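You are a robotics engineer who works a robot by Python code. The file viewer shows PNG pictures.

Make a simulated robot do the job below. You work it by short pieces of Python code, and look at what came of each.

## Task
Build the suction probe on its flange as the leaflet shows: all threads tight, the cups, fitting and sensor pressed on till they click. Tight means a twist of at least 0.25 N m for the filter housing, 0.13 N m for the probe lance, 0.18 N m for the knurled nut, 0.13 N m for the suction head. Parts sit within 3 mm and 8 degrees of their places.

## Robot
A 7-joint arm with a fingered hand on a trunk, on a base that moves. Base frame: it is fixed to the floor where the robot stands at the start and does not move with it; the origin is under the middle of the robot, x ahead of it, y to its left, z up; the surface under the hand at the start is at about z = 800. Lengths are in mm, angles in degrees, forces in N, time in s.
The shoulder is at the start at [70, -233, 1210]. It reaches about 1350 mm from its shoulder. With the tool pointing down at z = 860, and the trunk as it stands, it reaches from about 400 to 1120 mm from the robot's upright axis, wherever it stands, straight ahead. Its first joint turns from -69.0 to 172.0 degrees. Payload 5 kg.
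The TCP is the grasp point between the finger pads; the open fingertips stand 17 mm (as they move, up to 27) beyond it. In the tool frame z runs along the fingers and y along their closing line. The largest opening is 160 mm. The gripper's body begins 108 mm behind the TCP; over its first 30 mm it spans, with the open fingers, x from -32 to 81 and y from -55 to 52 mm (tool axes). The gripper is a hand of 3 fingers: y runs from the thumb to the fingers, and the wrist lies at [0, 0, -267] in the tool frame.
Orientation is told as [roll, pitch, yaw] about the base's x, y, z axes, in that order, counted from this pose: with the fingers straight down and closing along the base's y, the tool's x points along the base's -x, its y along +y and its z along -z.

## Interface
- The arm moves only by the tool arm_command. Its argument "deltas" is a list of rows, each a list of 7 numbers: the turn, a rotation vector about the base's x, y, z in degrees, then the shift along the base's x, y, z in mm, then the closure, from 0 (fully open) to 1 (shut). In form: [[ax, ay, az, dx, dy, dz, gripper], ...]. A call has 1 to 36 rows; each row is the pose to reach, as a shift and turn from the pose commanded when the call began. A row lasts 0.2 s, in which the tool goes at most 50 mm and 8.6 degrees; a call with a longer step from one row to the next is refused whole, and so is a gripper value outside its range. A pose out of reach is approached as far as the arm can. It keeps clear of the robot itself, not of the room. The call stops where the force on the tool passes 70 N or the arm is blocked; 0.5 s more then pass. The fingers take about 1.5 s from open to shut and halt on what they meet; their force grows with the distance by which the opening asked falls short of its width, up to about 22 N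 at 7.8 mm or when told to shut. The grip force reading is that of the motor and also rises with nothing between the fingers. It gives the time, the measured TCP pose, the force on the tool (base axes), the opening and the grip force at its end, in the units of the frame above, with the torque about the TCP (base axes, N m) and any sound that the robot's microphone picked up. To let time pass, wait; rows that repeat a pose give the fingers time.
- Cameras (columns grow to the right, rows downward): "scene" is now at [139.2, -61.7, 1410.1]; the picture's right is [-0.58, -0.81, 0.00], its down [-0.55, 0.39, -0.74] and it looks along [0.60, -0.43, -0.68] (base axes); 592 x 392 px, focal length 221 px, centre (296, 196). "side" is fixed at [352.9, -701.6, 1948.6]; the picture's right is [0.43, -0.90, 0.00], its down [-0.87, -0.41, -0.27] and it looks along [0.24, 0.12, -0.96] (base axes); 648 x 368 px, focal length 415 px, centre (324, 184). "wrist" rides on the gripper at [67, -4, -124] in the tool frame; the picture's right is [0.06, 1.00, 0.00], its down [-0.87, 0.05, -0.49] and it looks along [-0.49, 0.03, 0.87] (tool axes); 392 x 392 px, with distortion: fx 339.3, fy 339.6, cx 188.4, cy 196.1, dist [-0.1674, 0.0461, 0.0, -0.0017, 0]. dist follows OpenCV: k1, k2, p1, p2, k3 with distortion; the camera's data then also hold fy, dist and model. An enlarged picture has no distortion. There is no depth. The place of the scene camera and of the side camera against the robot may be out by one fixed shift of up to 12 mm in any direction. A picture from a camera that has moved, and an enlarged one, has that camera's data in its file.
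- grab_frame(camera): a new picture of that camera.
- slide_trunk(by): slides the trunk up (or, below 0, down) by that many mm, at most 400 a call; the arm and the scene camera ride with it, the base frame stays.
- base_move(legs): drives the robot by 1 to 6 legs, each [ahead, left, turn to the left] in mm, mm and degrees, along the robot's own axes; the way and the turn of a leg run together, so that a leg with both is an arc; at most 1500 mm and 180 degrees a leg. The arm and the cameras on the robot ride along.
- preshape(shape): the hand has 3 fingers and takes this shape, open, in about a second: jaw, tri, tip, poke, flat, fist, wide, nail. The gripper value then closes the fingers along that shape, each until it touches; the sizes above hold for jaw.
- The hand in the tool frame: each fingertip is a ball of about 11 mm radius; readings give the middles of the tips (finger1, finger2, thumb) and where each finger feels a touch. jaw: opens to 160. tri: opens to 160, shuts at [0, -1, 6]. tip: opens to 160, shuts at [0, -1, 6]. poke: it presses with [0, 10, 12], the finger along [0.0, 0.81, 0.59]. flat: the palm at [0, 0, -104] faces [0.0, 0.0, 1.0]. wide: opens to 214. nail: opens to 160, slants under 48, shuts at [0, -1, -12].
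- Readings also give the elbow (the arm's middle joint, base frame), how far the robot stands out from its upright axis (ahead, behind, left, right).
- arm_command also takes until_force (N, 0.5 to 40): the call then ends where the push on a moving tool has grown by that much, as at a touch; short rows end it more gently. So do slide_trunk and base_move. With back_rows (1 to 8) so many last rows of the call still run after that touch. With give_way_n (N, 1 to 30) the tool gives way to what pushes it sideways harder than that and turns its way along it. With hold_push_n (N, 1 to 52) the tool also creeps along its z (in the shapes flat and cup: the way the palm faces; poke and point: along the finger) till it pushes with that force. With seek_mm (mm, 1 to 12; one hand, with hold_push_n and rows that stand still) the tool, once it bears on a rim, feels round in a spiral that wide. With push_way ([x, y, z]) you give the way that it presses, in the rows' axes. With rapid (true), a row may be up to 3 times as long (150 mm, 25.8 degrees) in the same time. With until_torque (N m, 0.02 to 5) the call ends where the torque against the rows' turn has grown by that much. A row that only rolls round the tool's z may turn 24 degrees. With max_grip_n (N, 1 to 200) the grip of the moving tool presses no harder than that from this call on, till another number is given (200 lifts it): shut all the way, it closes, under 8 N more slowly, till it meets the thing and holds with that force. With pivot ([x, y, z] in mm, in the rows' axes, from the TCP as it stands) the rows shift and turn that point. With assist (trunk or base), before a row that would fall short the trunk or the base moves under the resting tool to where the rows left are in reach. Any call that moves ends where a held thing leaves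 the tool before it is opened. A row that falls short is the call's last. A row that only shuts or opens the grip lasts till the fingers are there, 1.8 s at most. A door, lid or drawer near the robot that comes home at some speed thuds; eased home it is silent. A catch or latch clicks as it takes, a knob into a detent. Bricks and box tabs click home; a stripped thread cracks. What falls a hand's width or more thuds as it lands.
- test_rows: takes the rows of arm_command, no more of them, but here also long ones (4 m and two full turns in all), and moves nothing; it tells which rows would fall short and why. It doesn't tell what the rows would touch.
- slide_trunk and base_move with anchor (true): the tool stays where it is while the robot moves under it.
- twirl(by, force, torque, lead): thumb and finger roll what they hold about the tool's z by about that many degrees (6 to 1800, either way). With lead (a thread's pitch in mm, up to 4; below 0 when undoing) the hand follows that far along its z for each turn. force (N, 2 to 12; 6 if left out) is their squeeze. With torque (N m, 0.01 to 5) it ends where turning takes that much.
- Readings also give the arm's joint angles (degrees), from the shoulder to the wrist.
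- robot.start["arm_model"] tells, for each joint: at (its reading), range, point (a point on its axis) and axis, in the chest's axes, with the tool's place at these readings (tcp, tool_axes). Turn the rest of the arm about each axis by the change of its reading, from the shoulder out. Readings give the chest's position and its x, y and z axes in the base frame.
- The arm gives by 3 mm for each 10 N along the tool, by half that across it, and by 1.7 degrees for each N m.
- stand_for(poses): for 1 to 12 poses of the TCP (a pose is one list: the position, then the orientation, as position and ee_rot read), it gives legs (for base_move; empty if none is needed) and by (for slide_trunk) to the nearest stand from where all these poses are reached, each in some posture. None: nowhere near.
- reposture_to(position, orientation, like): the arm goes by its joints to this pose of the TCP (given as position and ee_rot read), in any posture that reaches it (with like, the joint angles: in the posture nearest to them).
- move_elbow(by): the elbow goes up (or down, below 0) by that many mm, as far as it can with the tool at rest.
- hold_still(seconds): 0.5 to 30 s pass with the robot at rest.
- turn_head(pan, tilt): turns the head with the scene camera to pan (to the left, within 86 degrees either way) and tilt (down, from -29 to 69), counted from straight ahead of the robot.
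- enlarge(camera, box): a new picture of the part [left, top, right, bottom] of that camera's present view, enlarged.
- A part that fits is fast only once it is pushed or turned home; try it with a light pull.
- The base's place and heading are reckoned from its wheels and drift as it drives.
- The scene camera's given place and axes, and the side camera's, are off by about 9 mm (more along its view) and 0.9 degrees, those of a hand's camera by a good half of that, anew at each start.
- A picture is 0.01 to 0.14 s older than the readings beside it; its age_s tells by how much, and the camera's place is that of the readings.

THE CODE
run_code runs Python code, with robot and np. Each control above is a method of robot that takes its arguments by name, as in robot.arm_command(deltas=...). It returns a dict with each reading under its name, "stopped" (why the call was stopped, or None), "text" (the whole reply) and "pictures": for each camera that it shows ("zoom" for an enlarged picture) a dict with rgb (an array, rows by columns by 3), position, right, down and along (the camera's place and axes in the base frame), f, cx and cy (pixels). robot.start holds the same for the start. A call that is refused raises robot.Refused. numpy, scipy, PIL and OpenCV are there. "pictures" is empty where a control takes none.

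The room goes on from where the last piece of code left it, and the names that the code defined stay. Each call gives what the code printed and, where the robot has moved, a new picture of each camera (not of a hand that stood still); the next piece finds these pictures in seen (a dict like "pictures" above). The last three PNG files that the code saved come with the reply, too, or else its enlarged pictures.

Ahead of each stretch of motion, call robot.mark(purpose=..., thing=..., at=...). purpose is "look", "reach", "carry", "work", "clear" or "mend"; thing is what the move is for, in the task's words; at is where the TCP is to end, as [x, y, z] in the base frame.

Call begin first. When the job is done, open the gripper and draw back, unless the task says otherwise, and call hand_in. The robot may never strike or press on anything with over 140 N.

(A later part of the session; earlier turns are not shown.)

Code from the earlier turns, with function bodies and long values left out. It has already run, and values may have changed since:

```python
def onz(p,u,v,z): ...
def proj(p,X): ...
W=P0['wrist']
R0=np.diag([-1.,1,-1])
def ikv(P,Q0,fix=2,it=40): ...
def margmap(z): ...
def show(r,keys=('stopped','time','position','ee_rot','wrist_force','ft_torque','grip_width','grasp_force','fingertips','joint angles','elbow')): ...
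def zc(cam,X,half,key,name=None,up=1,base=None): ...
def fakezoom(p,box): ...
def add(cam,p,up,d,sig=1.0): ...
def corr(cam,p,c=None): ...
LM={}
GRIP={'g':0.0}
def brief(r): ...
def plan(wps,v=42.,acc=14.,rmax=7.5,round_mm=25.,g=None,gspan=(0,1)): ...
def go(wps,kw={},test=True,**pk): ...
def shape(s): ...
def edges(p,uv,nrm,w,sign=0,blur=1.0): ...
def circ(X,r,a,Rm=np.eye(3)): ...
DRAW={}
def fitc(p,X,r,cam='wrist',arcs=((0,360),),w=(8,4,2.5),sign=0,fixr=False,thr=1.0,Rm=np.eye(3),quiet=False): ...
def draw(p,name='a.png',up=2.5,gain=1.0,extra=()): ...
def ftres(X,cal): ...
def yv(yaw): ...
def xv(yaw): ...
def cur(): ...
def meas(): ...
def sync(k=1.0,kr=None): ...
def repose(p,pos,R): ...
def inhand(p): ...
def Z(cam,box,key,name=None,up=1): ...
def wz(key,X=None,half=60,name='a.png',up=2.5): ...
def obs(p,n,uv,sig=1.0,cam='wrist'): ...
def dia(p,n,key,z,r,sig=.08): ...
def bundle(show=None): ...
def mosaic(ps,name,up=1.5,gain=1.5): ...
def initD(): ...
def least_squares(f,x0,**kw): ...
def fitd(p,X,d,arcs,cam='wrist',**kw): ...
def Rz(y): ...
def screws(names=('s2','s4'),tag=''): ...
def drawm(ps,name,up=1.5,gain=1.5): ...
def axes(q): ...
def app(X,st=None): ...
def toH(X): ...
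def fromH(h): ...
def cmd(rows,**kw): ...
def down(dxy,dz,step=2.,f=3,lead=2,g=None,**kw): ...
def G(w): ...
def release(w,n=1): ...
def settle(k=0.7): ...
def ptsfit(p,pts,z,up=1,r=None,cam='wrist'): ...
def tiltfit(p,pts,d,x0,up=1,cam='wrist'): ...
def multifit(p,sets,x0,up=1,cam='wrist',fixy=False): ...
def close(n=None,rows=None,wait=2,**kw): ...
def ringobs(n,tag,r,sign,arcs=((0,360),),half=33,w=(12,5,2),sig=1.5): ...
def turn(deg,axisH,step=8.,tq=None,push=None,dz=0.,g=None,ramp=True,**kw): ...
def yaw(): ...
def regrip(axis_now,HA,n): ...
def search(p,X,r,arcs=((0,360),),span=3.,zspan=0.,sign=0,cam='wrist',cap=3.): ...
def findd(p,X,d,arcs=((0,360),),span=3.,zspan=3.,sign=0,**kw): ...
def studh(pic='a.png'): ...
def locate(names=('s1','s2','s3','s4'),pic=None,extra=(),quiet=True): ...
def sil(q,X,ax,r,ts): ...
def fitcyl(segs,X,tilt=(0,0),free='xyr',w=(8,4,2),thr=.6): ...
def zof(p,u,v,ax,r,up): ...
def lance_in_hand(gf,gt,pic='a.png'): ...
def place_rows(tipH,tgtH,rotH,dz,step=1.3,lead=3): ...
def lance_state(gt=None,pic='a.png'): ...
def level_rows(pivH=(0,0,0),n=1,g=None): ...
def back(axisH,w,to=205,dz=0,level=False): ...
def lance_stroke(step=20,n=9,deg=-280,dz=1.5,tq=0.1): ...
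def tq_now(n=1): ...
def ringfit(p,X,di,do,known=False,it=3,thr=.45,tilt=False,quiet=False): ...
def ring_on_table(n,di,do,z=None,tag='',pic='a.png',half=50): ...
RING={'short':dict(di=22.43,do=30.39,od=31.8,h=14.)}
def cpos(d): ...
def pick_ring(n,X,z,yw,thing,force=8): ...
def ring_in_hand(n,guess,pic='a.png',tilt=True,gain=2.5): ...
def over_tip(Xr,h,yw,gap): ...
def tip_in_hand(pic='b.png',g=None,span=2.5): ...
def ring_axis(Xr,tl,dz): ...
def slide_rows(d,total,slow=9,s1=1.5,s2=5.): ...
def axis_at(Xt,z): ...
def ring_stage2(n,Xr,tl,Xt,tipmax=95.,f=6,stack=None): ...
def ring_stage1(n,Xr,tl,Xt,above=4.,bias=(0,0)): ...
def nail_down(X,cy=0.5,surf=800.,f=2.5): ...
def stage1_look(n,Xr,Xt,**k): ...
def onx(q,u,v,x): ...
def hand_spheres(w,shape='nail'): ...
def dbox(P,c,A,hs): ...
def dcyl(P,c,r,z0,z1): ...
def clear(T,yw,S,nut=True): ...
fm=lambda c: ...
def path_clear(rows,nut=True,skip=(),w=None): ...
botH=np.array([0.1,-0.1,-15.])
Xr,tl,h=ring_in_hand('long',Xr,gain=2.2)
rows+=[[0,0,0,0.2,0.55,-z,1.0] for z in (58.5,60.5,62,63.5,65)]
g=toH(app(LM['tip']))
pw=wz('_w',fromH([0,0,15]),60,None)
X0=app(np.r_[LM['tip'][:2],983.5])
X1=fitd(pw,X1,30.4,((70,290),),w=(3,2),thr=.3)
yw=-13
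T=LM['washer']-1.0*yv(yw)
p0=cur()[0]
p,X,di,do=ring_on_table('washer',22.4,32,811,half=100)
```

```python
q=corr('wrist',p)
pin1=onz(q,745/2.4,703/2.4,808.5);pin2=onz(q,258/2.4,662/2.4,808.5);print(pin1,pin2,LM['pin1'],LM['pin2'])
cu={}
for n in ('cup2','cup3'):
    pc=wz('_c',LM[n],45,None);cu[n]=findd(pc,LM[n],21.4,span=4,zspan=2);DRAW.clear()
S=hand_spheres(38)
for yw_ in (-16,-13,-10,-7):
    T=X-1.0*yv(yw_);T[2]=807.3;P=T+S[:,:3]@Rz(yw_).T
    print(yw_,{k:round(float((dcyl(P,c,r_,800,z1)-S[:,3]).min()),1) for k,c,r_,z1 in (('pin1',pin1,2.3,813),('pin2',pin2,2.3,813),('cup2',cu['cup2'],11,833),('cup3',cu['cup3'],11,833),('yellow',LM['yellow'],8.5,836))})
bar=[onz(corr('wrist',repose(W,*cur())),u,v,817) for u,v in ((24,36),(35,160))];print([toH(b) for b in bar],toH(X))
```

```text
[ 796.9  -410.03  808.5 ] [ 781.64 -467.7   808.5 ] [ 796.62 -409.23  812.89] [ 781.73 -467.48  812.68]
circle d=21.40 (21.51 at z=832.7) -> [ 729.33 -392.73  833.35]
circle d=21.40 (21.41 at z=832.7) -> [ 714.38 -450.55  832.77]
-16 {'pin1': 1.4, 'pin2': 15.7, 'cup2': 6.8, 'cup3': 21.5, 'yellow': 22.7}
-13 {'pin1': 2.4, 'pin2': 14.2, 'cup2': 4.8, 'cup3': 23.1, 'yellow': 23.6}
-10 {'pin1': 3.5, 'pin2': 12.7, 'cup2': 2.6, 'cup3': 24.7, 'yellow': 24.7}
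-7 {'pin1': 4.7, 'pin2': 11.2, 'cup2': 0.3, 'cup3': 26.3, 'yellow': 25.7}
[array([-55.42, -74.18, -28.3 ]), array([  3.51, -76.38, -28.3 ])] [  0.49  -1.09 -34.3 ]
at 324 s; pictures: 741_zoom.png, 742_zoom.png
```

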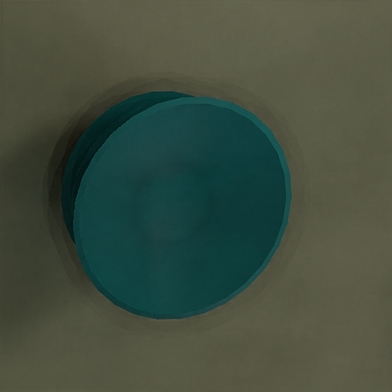

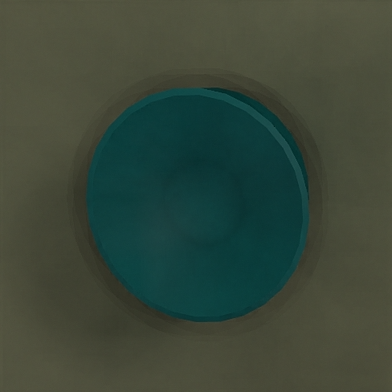

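```python
RING['washer']=dict(di=22.2,do=32.7,od=33.8,h=2.5)
r=nail_down(X,0.0,surf=808.5,f=3)
Xr,tl,h=ring_in_hand('washer',np.array([0,1,3.7]),tilt=False,gain=1.6)
```

```text
time: 326.7 | position: [761.4, -438.9, 807.3] | ee_rot: [-0.2, -0.2, -12.7] | wrist_force: [-0.3, 0.1, -0.2] | ft_torque: [0.0, 0.0, -0.01] | grip_width: 38.3 | grasp_force: 0.1 | fingertips: [[14.6, 29.8, -12.1], [-14.2, 29.3, -12.2], [0.3, -30.5, -13.7]] | joint angles: [88.2, 25.0, -118.8, 91.8, -60.7, -3.1, 69.3] | elbow: [527.6, -727.5, 1381.8] | joints allow a turn about the tool's z of: [110.0, -250.0] | stopped in row 11: the force on the tool changed by as much as was asked; the commanded pose now lies on the row's line, as far along as the tool got
   meas-cmd [-0.86  0.17  1.6 ] [-0.24 -0.15  0.3 ] stopped: stopped in row 11: the force on the tool changed by as much as was asked; the commanded pose now lies on the row's line, as far along as the tool got
ring [0.66 0.65 2.18] di 22.20 do 32.70 tilt [0. 0.] good 0.52
at 327 s; pictures: scene, wrist, side, a.png
```

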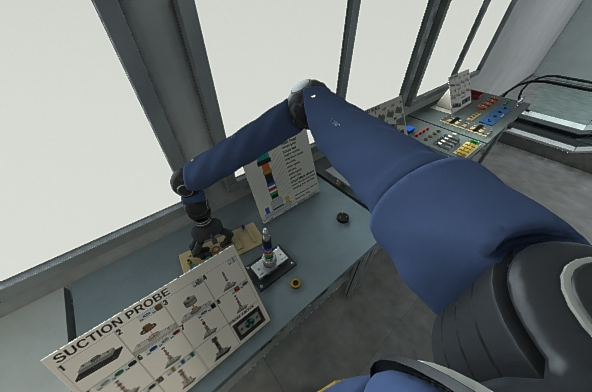

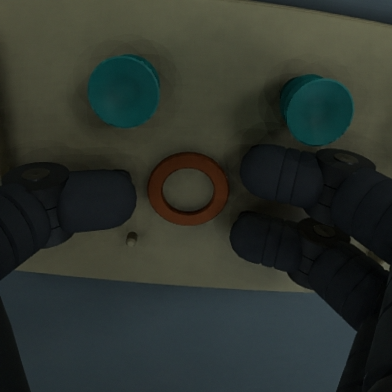

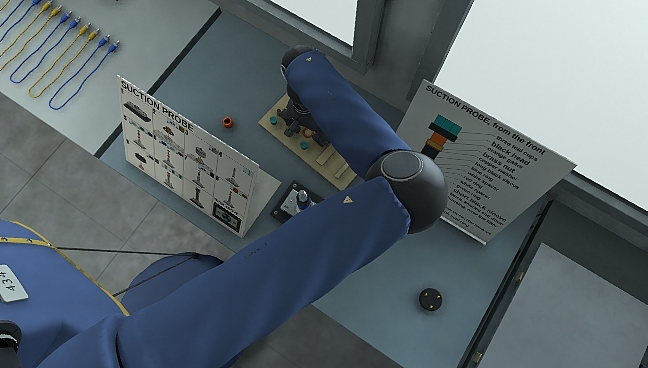

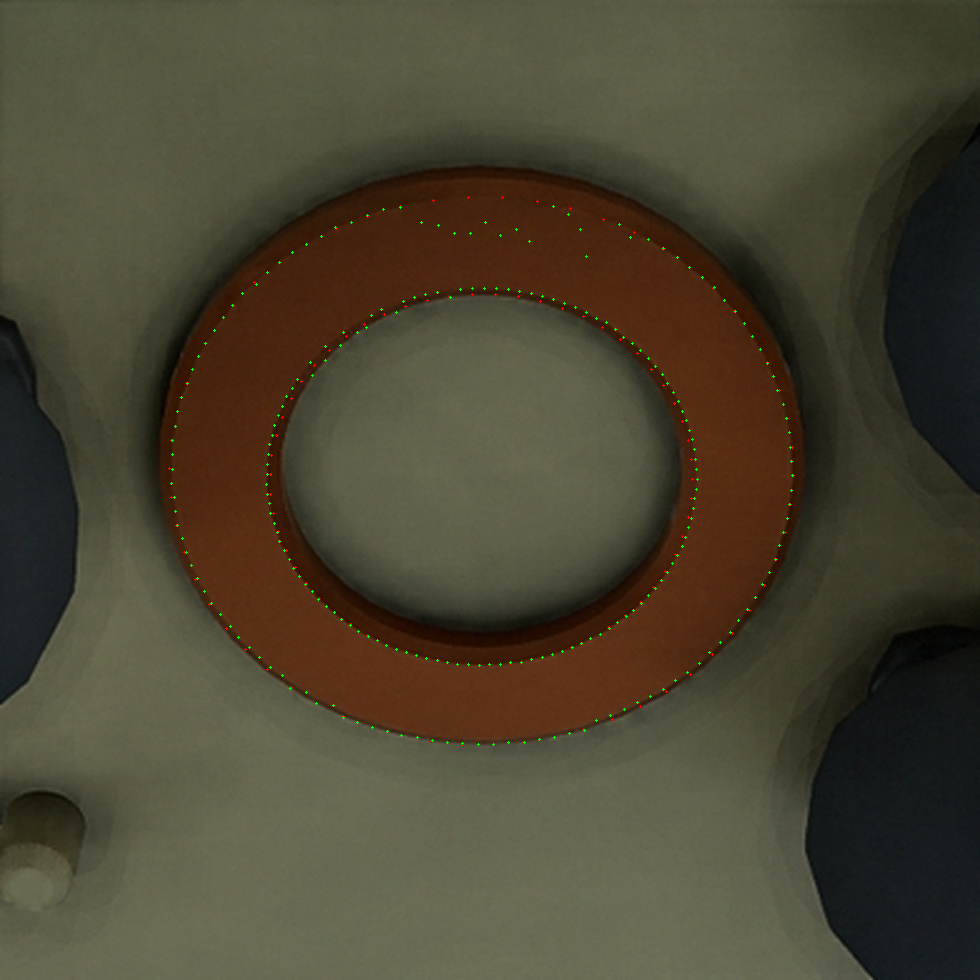

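```python
g=GRIP['g']
r=cmd([[0,0,0,0,0,0,g]]*4,hold_push_n=3)
if r['wrist_force'][2]>1.2:
    r=close(5,wait=3,hold_push_n=3)
Xr,tl,h=ring_in_hand('washer',np.array([0.5,0.5,3.7]),gain=1.8)
```

```text
time: 327.6 | position: [761.1, -439.0, 805.5] | ee_rot: [-0.1, -0.2, -12.7] | wrist_force: [0.6, 0.5, 3.0] | mean force: [-0.28, 0.04, 2.41] | ft_torque: [0.05, 0.04, -0.02] | grip_width: 38.3 | grasp_force: 0.1 | fingertips: [[14.8, 29.1, -12.0], [-14.2, 29.3, -12.2], [0.0, -31.0, -14.0]] | touch: [[17.8, 23.2, -1.0], [-13.1, 23.1, -1.2], -] | joint angles: [88.1, 25.0, -118.7, 91.7, -60.6, -3.1, 69.2] | elbow: [532.3, -727.5, 1382.7] | joints allow a turn about the tool's z of: [110.0, -250.0]
   meas-cmd [-1.16  0.07 -1.8 ] [-0.14 -0.17  0.3 ] stopped: None
time: 328.9 | position: [761.3, -439.3, 805.3] | ee_rot: [-0.2, -0.2, -12.7] | wrist_force: [-0.1, 0.7, 2.4] | mean force: [-0.1, 0.39, 3.26] | ft_torque: [0.05, -0.04, 0.0] | grip_width: 21.1 | grasp_force: 4.6 | fingertips: [[14.9, 19.6, -12.0], [-15.6, 19.8, -11.5], [0.1, -24.7, -12.7]] | touch: [[12.0, 13.4, -2.7], [-11.1, 15.1, -1.9], [-4.3, -18.0, -2.1]] | joint angles: [88.1, 25.0, -118.7, 91.7, -60.6, -3.1, 69.3] | elbow: [530.9, -728.5, 1380.6] | joints allow a turn about the tool's z of: [110.0, -250.0]
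   meas-cmd [-0.96 -0.23 -0.2 ] [-0.24 -0.15  0.3 ] stopped: None
ring [-0.51 -1.03  3.36] di 22.20 do 32.70 tilt [-0.7   0.58] good 0.40
at 329 s; pictures: scene, wrist, side, a.png
```

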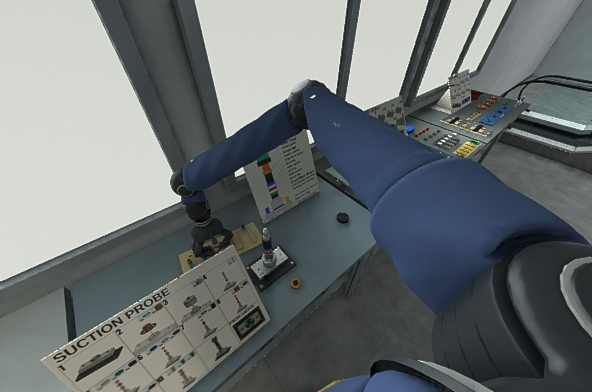

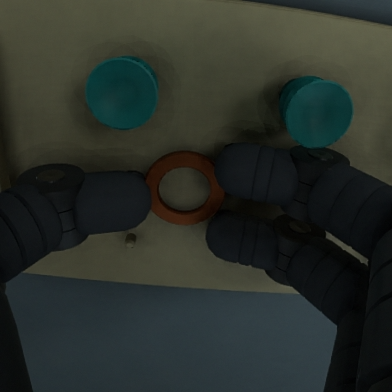

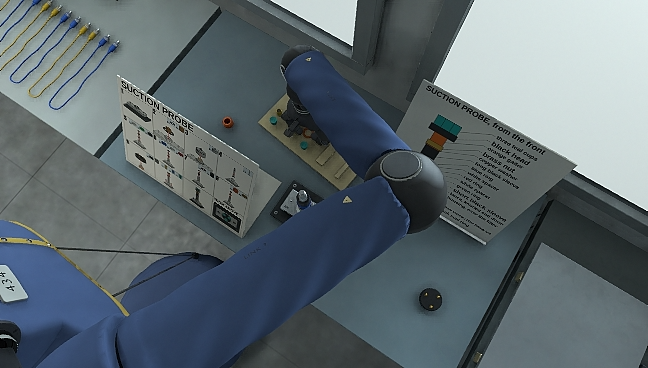

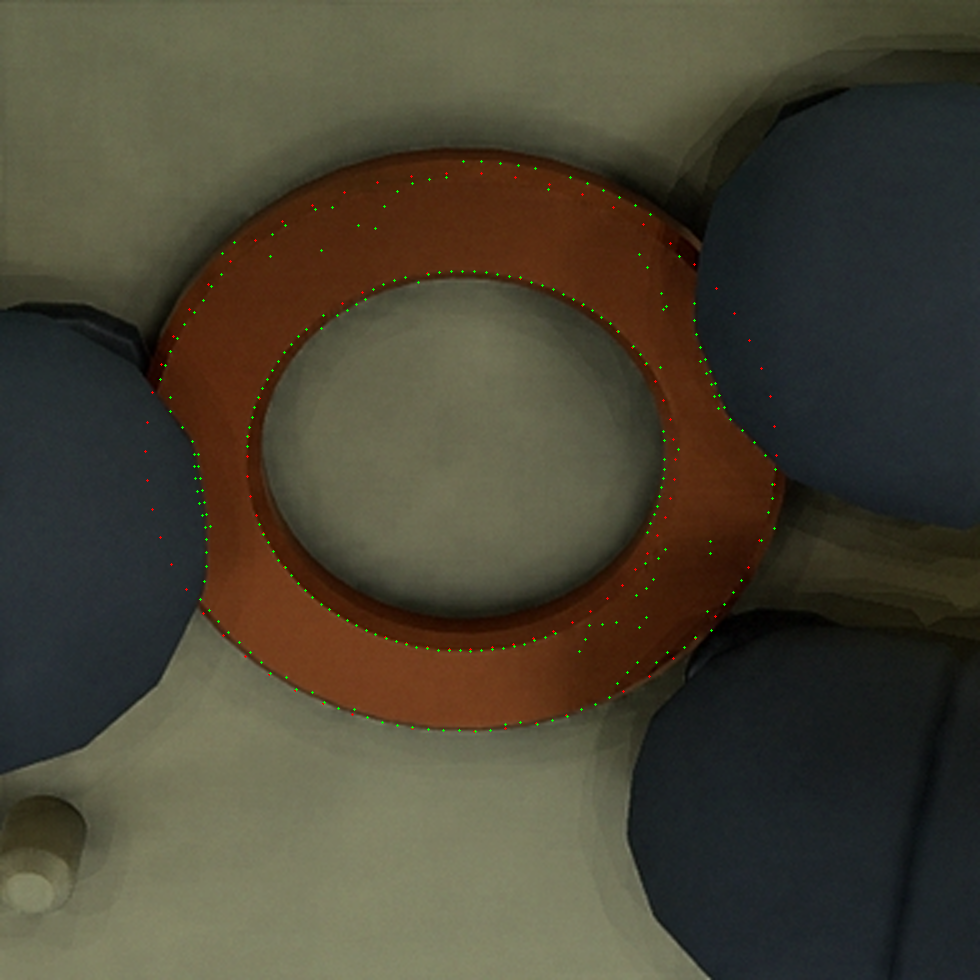

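```python
T=over_tip(Xr,2.5,0,6)
robot.mark(purpose='carry',thing='copper washer',at=T.tolist())
r=cmd([[0,0,0,0,0,z,1.0] for z in (4,11,19,27)])
Xr,tl,h=ring_in_hand('washer',Xr,gain=1.8)
```

```text
time: 330.3 | position: [762.6, -438.0, 832.3] | ee_rot: [-0.1, -0.2, -12.7] | wrist_force: [-0.1, 0.2, 0.0] | ft_torque: [-0.01, -0.02, -0.02] | grip_width: 20.1 | grasp_force: 4.7 | fingertips: [[14.9, 19.6, -12.0], [-15.3, 18.7, -12.2], [0.1, -24.7, -12.7]] | touch: [[9.7, 12.7, -2.0], [-8.4, 12.6, -2.8], [-3.7, -17.0, -2.2]] | joint angles: [89.6, 25.6, -117.7, 93.3, -62.3, -2.5, 70.1] | elbow: [531.0, -733.4, 1397.4] | joints allow a turn about the tool's z of: [110.0, -250.0]
   meas-cmd [0.34 1.07 0.  ] [-0.14 -0.17  0.3 ] stopped: None
ring [-1.2  -0.65  4.73] di 22.20 do 32.70 tilt [1.91 0.51] good 0.38
at 330 s; pictures: scene, wrist, side, a.png
```

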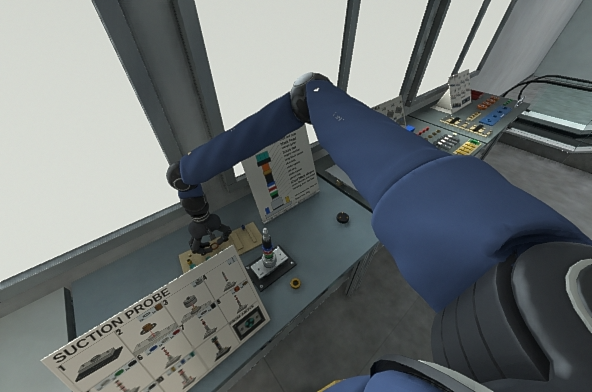

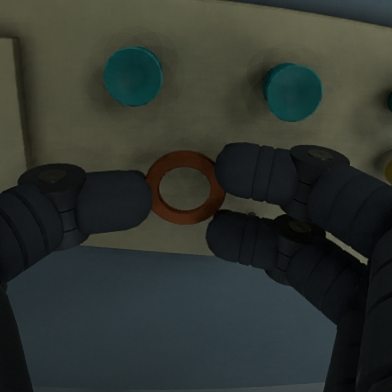

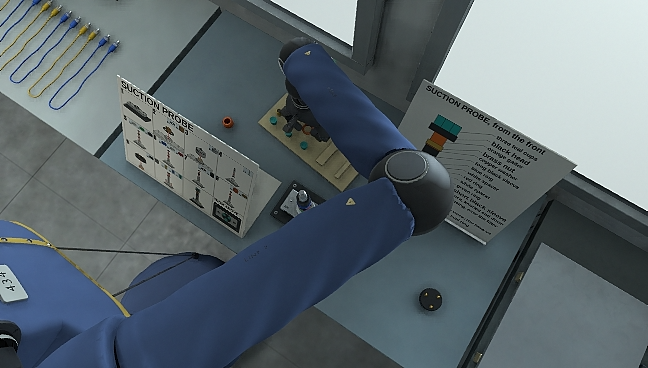

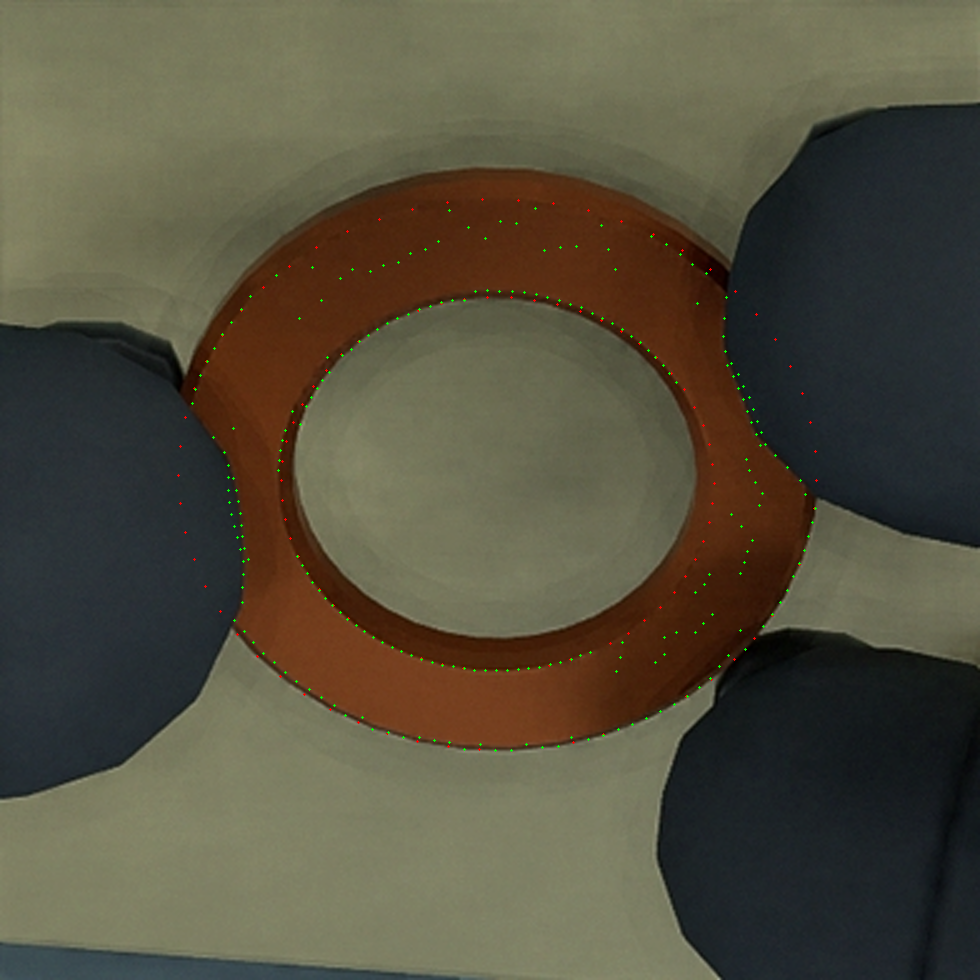

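```python
Xr=np.array([-0.8,-0.7,4.])
T=over_tip(Xr,2.5,0,6);p0=cur()[0]
wps=[(p0+[-4,-4,50],yaw()),((700,-500,1000),-5),((635,-540,1064),0),((556,-544,1064),0),(T,0)]
pk=dict(v=38,acc=8,round_mm=14)
c=path_clear(plan(wps,**pk),w=21);print(c['lance'],c['leaf'])
r=go(wps,**pk)
settle();locate()
Xr,tl,h=ring_in_hand('washer',Xr,pic=None);draw(h,'a.png',2,1.8)
Xt,Xd=tip_in_hand()
```

```text
(5.6, [545.0, -544.0, 1042.0], 0) (42.9, [545.0, -544.0, 1042.0], 0)
time: 333.7 | position: [544.4, -543.1, 1042.9] | ee_rot: [0.0, 0.0, -0.1] | wrist_force: [0.5, -0.1, 0.1] | ft_torque: [-0.03, -0.02, 0.03] | grip_width: 20.4 | grasp_force: 5.0 | fingertips: [[14.9, 19.6, -12.0], [-15.3, 18.7, -12.2], [0.1, -24.7, -12.7]] | touch: [[8.7, 13.2, -1.4], [-9.4, 13.4, -2.1], [-4.6, -17.3, -2.2]] | joint angles: [112.3, 48.4, -120.7, 130.9, -70.5, 2.1, 68.9] | elbow: [353.0, -890.4, 1549.7] | joints allow a turn about the tool's z of: [100.0, -240.0]
   meas-cmd [-0.36  0.68  1.03] [-0.  -0.  -0.1] stopped: None
settle [-0.39  0.57  0.71] -> [ 544.49 -543.38 1042.37]
station [-0.14  0.18  0.13 -0.02 -0.02 -0.  ] ['s1', 's2', 's3', 's4'] res 0.8455775871544423
ring [-0.87 -0.82  4.22] di 22.20 do 32.70 tilt [ 1.55 -0.52] good 0.51
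tip: screws [-0.8  -0.92 -4.99] circle at that z [-0.56 -1.23 -4.99] by its size [-0.62 -1.23 -4.88]
at 334 s; pictures: scene, wrist, side, a.png, b.png
```

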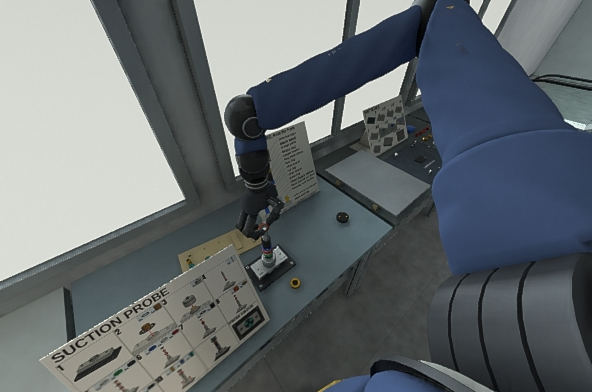

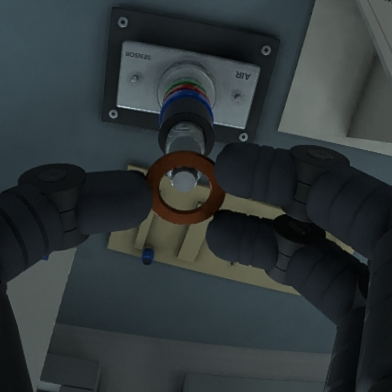

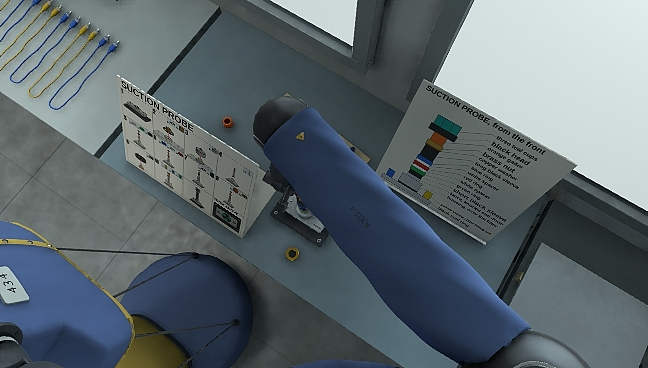

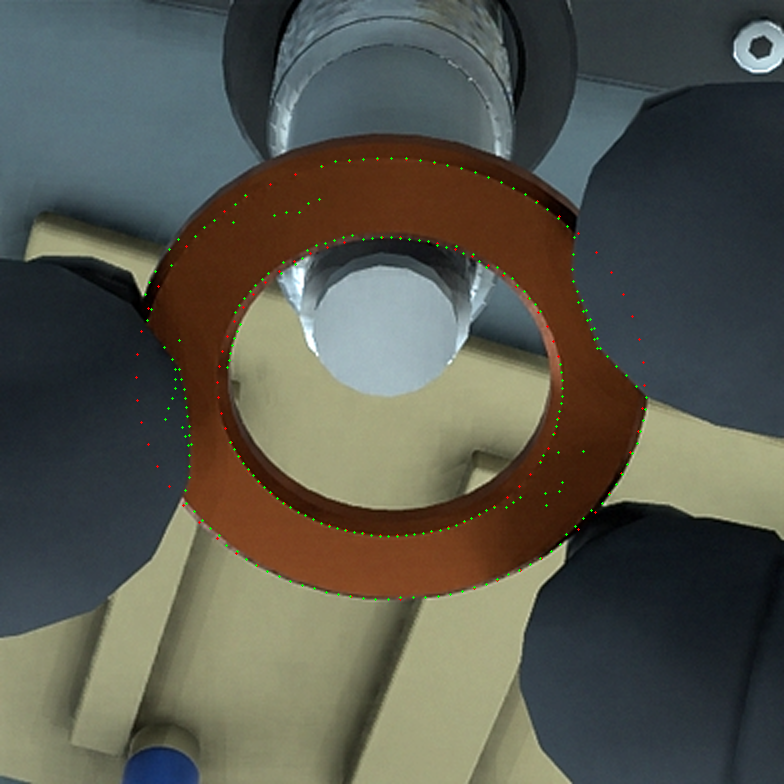

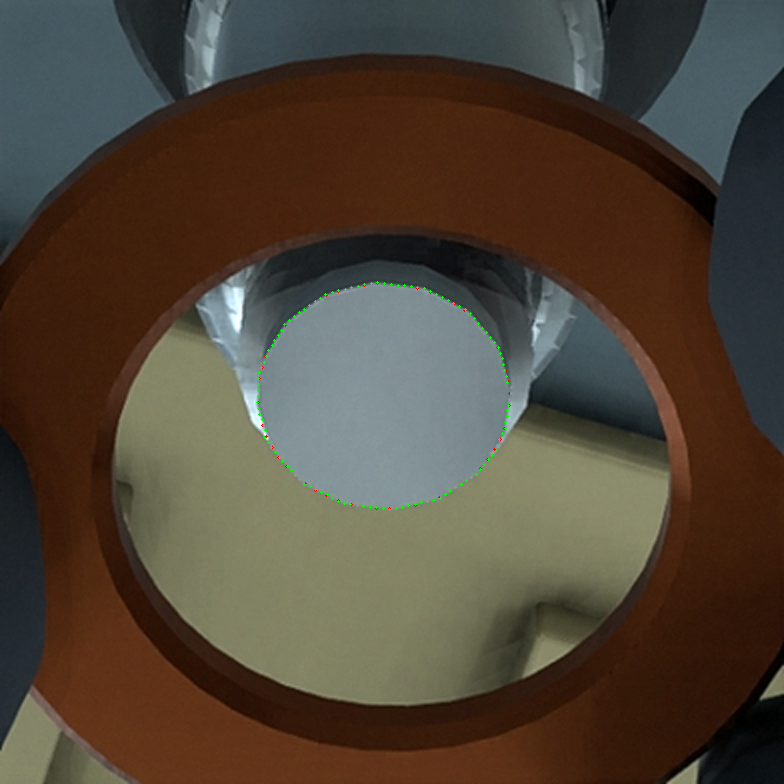

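```python
def upH():
    R=meas()[1];v=R0@R.T@np.array([0,0,1.]);return v/v[2]+[0.0012,0.002,0]
def axis_at(Xt,z): return Xt+upH()*(z-Xt[2])
print(upH())
Xt,Xd=stage1_look('washer',Xr,(Xt+Xd)/2,bias=(-0.1,0.2))
```

```text
[0. 0. 1.]
shift [ 0.14 -0.28  0.  ] down 38.654139963023944
time: 336.1 | position: [542.3, -543.9, 1002.5] | ee_rot: [0.0, 0.0, 0.0] | wrist_force: [0.5, 0.7, -0.6] | ft_torque: [0.01, -0.02, 0.02] | grip_width: 20.4 | grasp_force: 4.8 | fingertips: [[14.9, 19.6, -12.0], [-15.3, 18.7, -12.2], [0.1, -24.7, -12.7]] | touch: [[8.9, 12.6, -2.1], [-8.4, 12.6, -2.4], [-3.8, -16.8, -1.8]] | joint angles: [108.4, 48.3, -121.6, 129.8, -69.0, -1.8, 67.8] | elbow: [361.2, -893.7, 1525.2] | joints allow a turn about the tool's z of: [100.0, -240.0]
   meas-cmd [-2.33 -0.24 -1.21] [-0. -0. -0.] stopped: None
settle [-1.79 -0.14 -0.65] -> [ 543.38 -543.76 1003.26]
station [-0.73  0.46 -0.33 -0.03 -0.05 -0.01] ['s2', 's3', 's4'] res 0.9207578632641192
tip: screws [-0.83 -0.75 33.57] circle at that z [ 0.51 -0.1  33.57] by its size [ 0.35 -0.11 33.8 ]
at 336 s; pictures: scene, wrist, side, b.png, a.png
```

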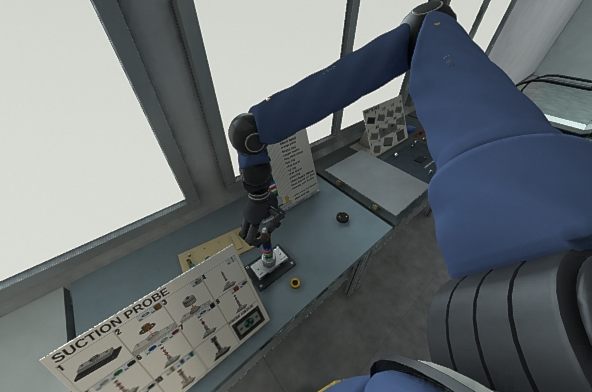

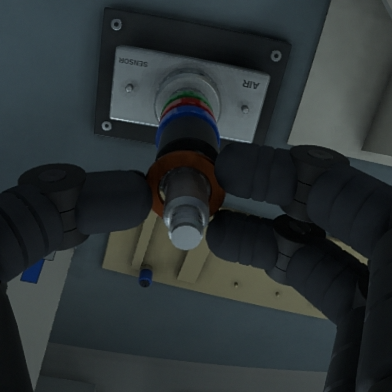

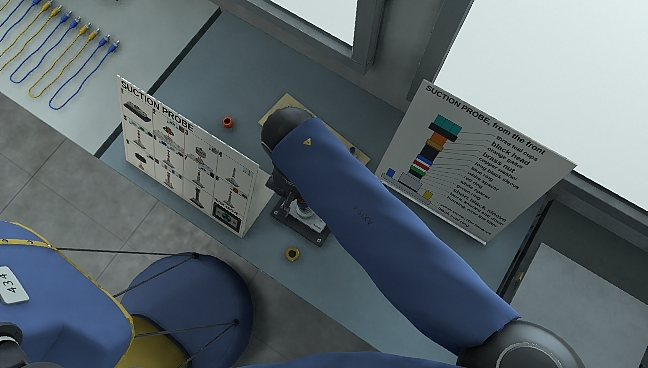

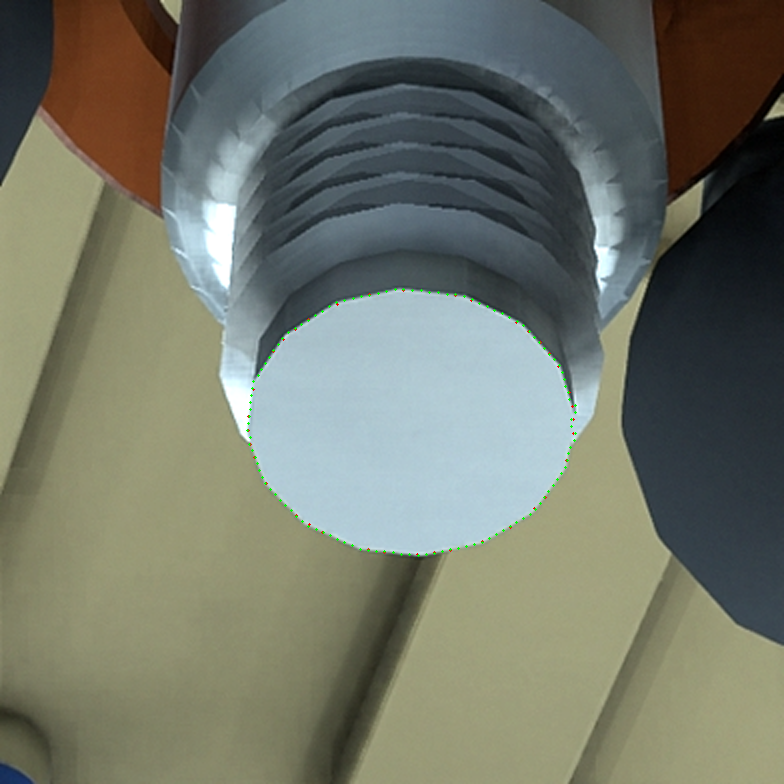

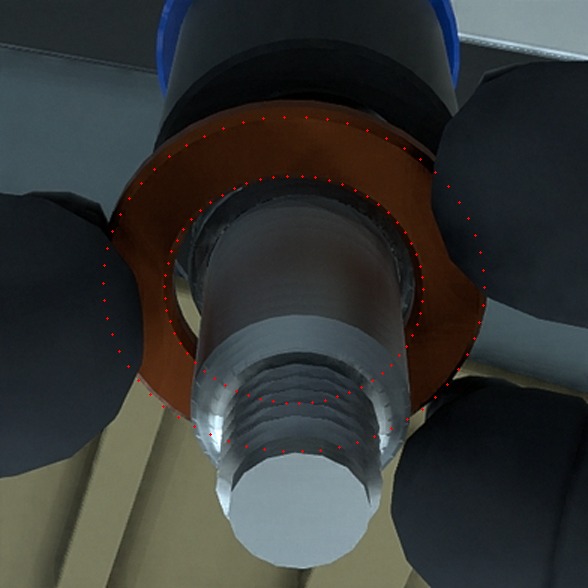

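```python
d=[1.0,0.65,0];zs=[0.6,1.5,2.7,4,5.5,7,9,11.5,14,16,17.5,18.6]
rows=[[0,0,0,d[0]*min(1,(i+1)/1.5),d[1]*min(1,(i+1)/1.5),-z,1.0] for i,z in enumerate(zs)]
r=cmd(rows,until_force=3.5)
settle();locate();g=toH(app(LM['tip']));print(g)
p=wz('_r',fromH(Xr),62,None);h=inhand(p)
DRAW[id(h)]=[(proj(corr('wrist',h),circ(Xr,d_/2,np.radians(np.arange(0,360,6.)),np.eye(3))),[]) for d_ in (22.2,32.7)];draw(h,'a.png',2,1.9)
```

```text
time: 339.3 | position: [545.3, -543.0, 984.6] | ee_rot: [-0.1, 0.0, -0.1] | wrist_force: [-1.9, -2.7, 1.4] | ft_torque: [-0.03, 0.01, -0.01] | grip_width: 18.5 | grasp_force: 4.7 | fingertips: [[15.1, 19.0, -11.9], [-15.1, 17.5, -11.9], [0.0, -24.1, -13.1]] | touch: [[11.7, 12.9, -3.6], [-9.6, 11.6, -3.7], [1.7, -15.9, -1.0]] | joint angles: [106.9, 47.6, -122.5, 128.9, -67.8, -3.4, 67.4] | elbow: [368.5, -889.4, 1515.0] | joints allow a turn about the tool's z of: [100.0, -240.0] | stopped in row 12: the force on the tool changed by as much as was asked; the commanded pose now lies on the row's line, as far along as the tool got
   meas-cmd [ 0.92  0.11 -0.06] [-0.1  0.  -0.1] stopped: stopped in row 12: the force on the tool changed by as much as was asked; the commanded pose now lies on the row's line, as far along as the tool got
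settle [ 0.74 -0.08  0.57] -> [ 544.9  -543.16  985.  ]
station [-0.39  0.43 -0.54 -0.02 -0.04  0.  ] ['s2', 's3', 's4'] res 1.0283780706643029
[-1.1  -0.87 51.66]
at 339 s; pictures: scene, wrist, side, a.png
```

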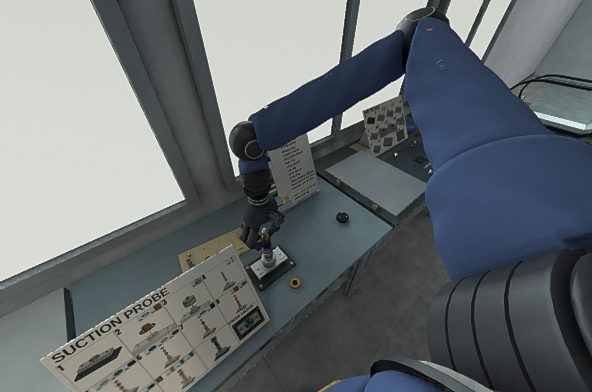

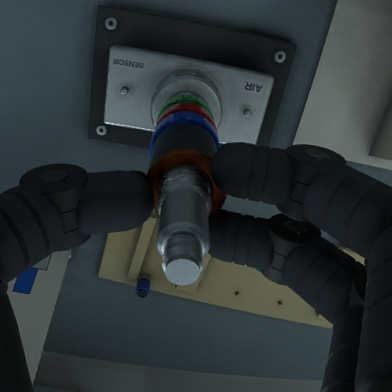

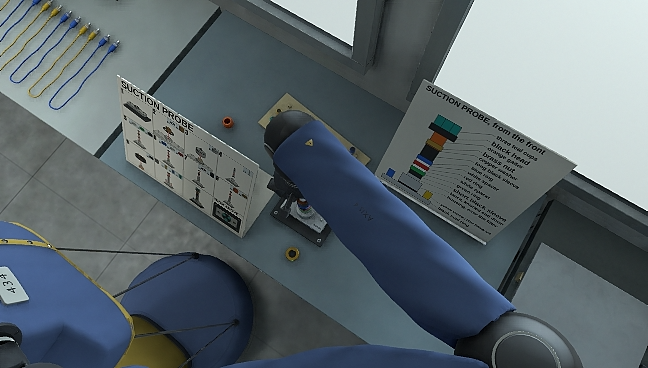

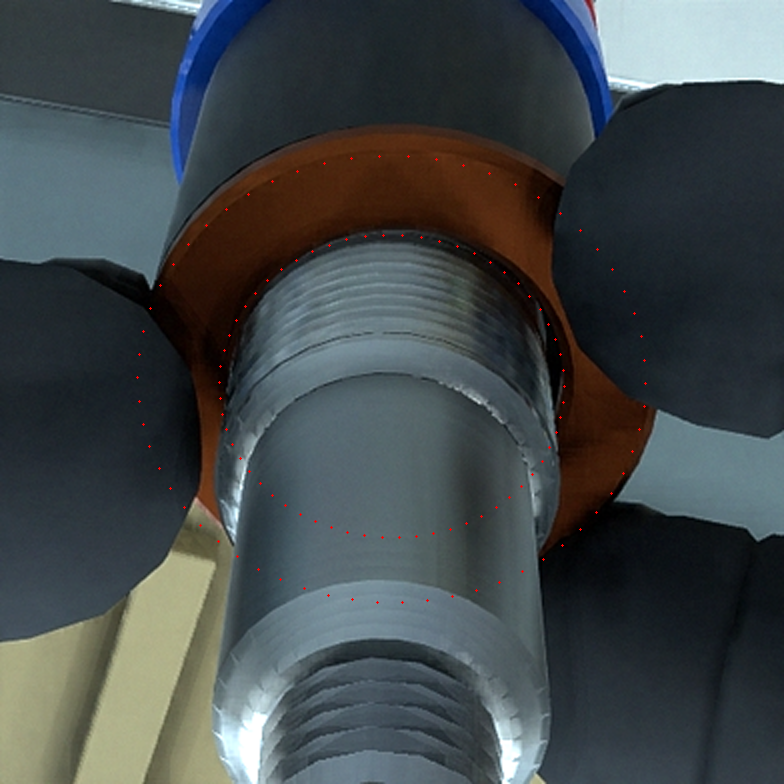

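```python
robot.mark(purpose='clear',thing='copper washer',at=cur()[0].tolist())
r=cmd(release(44))
p=zc('scene',LM['boss']+[0,0,130],18,'_s',None);draw(p,'b.png',1.6,1.6)
p=wz('_r',fromH(Xr),62,None);draw(p,'a.png',2,1.9)
```

```text
time: 340.5 | position: [545.1, -543.1, 984.9] | ee_rot: [0.0, 0.0, 0.0] | wrist_force: [0.7, -0.7, 0.5] | mean force: [-0.49, -0.79, 0.45] | ft_torque: [0.02, -0.03, 0.0] | grip_width: 46.5 | grasp_force: 0.1 | fingertips: [[14.8, 32.2, -12.3], [-15.0, 31.7, -11.5], [0.2, -33.4, -13.3]] | joint angles: [106.9, 47.7, -122.4, 128.9, -67.8, -3.4, 67.3] | elbow: [369.4, -888.6, 1515.3] | joints allow a turn about the tool's z of: [100.0, -240.0]
   meas-cmd [ 0.2   0.06 -0.1 ] [-0. -0. -0.] stopped: None
at 341 s; pictures: scene, wrist, side, b.png, a.png
```

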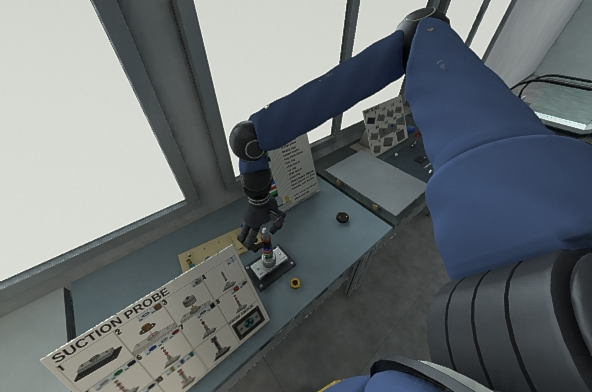

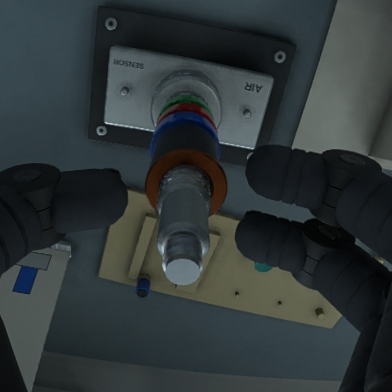

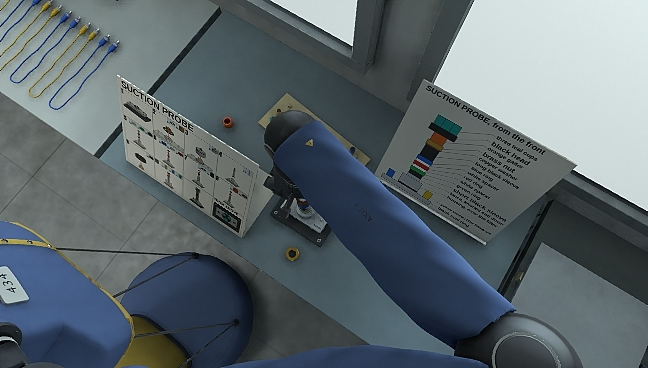

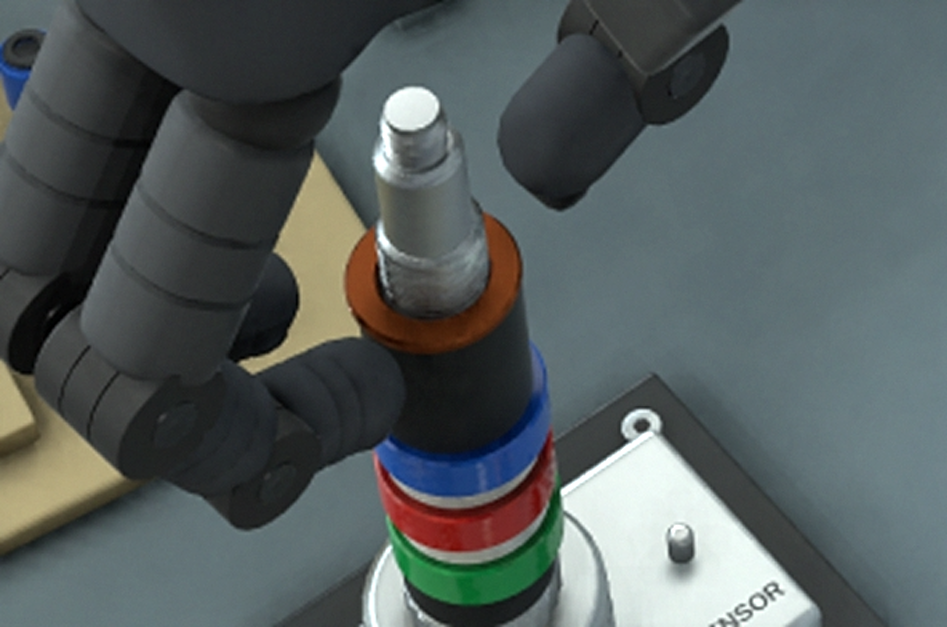

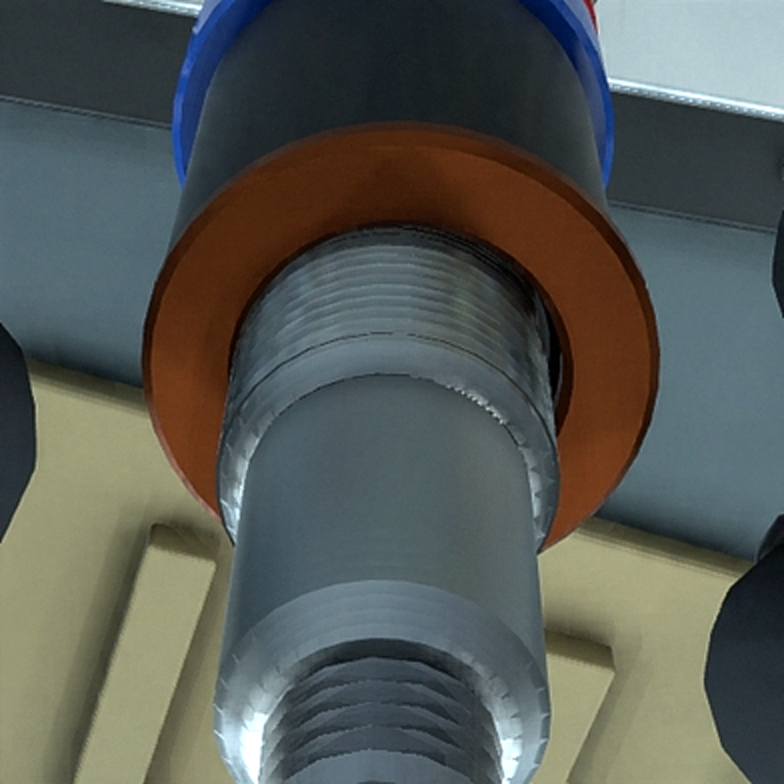

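```python
yw=40;T=LM['nut']-2.4*yv(yw);T[2]=872;p0=cur()[0]
wps=[(p0+[-62,-2,6],0),((432,-562,935),22),(T,yw)]
pk=dict(v=42,acc=12,round_mm=14)
c=path_clear(plan(wps,**pk)[2:]);print(c)
robot.mark(purpose='reach',thing='knurled nut',at=T.tolist())
r=go(wps,**pk)
r=shape('tri')
settle()
p,X,di,do=ring_on_table('nut',22.5,35,811.5,half=50)
draw(p,'a.png',2.4,1.6)
```

```text
{'plate': (70.8, [426.0, -563.0, 872.0], 40), 'block': (56.7, [426.0, -563.0, 872.0], 40), 'leaf': (28.0, [513.0, -545.0, 986.0], 1), 'lbase': (118.5, [426.0, -563.0, 872.0], 40), 'nut': (62.7, [426.0, -563.0, 872.0], 40), 'lance': (5.4, [513.0, -545.0, 986.0], 1)}
time: 343.7 | position: [425.4, -564.5, 873.5] | ee_rot: [0.2, 0.0, 40.0] | wrist_force: [-0.5, -0.1, 0.5] | ft_torque: [0.01, -0.01, -0.02] | grip_width: 46.5 | grasp_force: 0.0 | fingertips: [[14.8, 32.2, -12.3], [-15.0, 31.7, -11.5], [0.2, -33.4, -13.3]] | joint angles: [93.7, 55.9, -124.5, 136.0, -65.6, -20.6, 24.9] | elbow: [310.7, -935.4, 1412.7] | joints allow a turn about the tool's z of: [150.0, -190.0]
   meas-cmd [-0.83 -1.37  1.5 ] [0.15 0.13 0.  ] stopped: None
time: 344.6 | position: [424.4, -563.1, 874.3] | ee_rot: [0.2, 0.0, 40.0] | wrist_force: [-0.1, -0.7, 0.4] | ft_torque: [0.0, -0.04, 0.02] | grip_width: 153.0 | grasp_force: 0.0 | fingertips: [[15.0, 86.2, 7.4], [-15.1, 87.8, 7.1], [0.4, -88.5, 5.9]] | joint angles: [93.6, 55.9, -124.5, 135.9, -65.5, -20.6, 24.8] | elbow: [310.7, -935.4, 1412.7]
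settle [-1.46 -0.53  1.9 ] -> [ 425.21 -563.5   873.33]
ring [ 425.31 -559.95  811.5 ] di 22.51 do 34.51 tilt [0. 0.] good 0.99
at 345 s; pictures: scene, wrist, side, a.png
```

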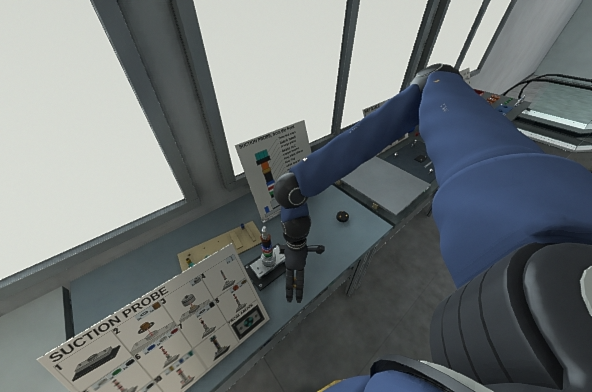

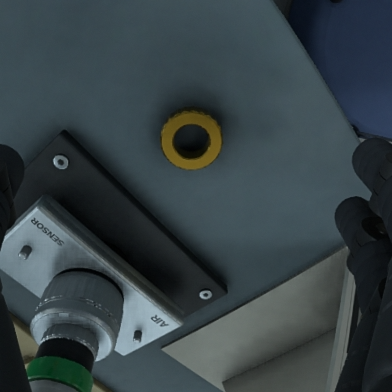

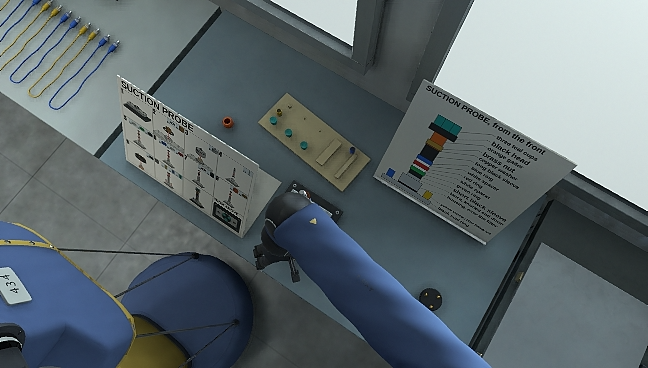

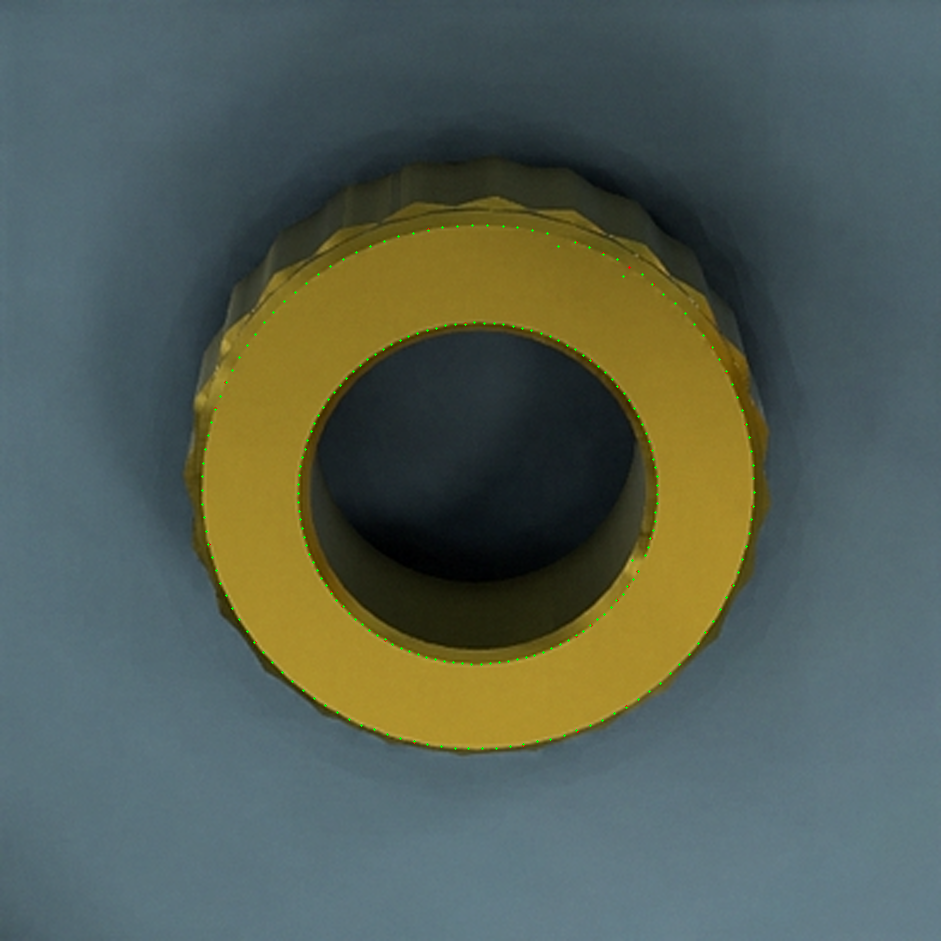

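```python
RING['nut']=dict(di=22.45,do=34.42,od=36.6,h=12)
T=X-2.2*yv(yw);T[2]=818.4;D=T-cur()[0];print(D)
fr=[.05,.14,.28,.46,.65,.82,.94,1.]
rows=[[0,0,0,D[0]*min(1,f*2),D[1]*min(1,f*2),D[2]*f,G(45)] for f in fr]
r=close(8,rows,wait=3)
Xr,tl,h=ring_in_hand('nut',np.array([0,2.2,-6.5]),gain=1.6)
```

```text
[  1.51   1.86 -54.93]
time: 348.4 | position: [426.6, -561.9, 818.9] | ee_rot: [0.2, 0.0, 40.0] | wrist_force: [0.3, -0.2, 0.1] | mean force: [0.2, 0.05, 0.16] | ft_torque: [-0.01, -0.06, -0.01] | grip_width: 26.4 | grasp_force: 8.1 | fingertips: [[14.7, 21.8, 5.9], [-15.0, 20.8, 5.7], [-0.7, -27.0, 5.3]] | touch: [[11.8, 13.5, 5.7], [-11.8, 14.0, 5.9], [-0.3, -18.1, 5.8]] | joint angles: [87.1, 54.9, -123.8, 131.6, -62.4, -24.6, 21.1] | elbow: [316.0, -928.6, 1371.4] | joints allow a turn about the tool's z of: [150.0, -190.0]
   meas-cmd [-0.12 -0.27  0.5 ] [0.15 0.13 0.  ] stopped: None
ring [-0.57 -0.04 -6.69] di 22.45 do 34.42 tilt [0.18 0.38] good 0.82
at 348 s; pictures: scene, wrist, side, a.png
```

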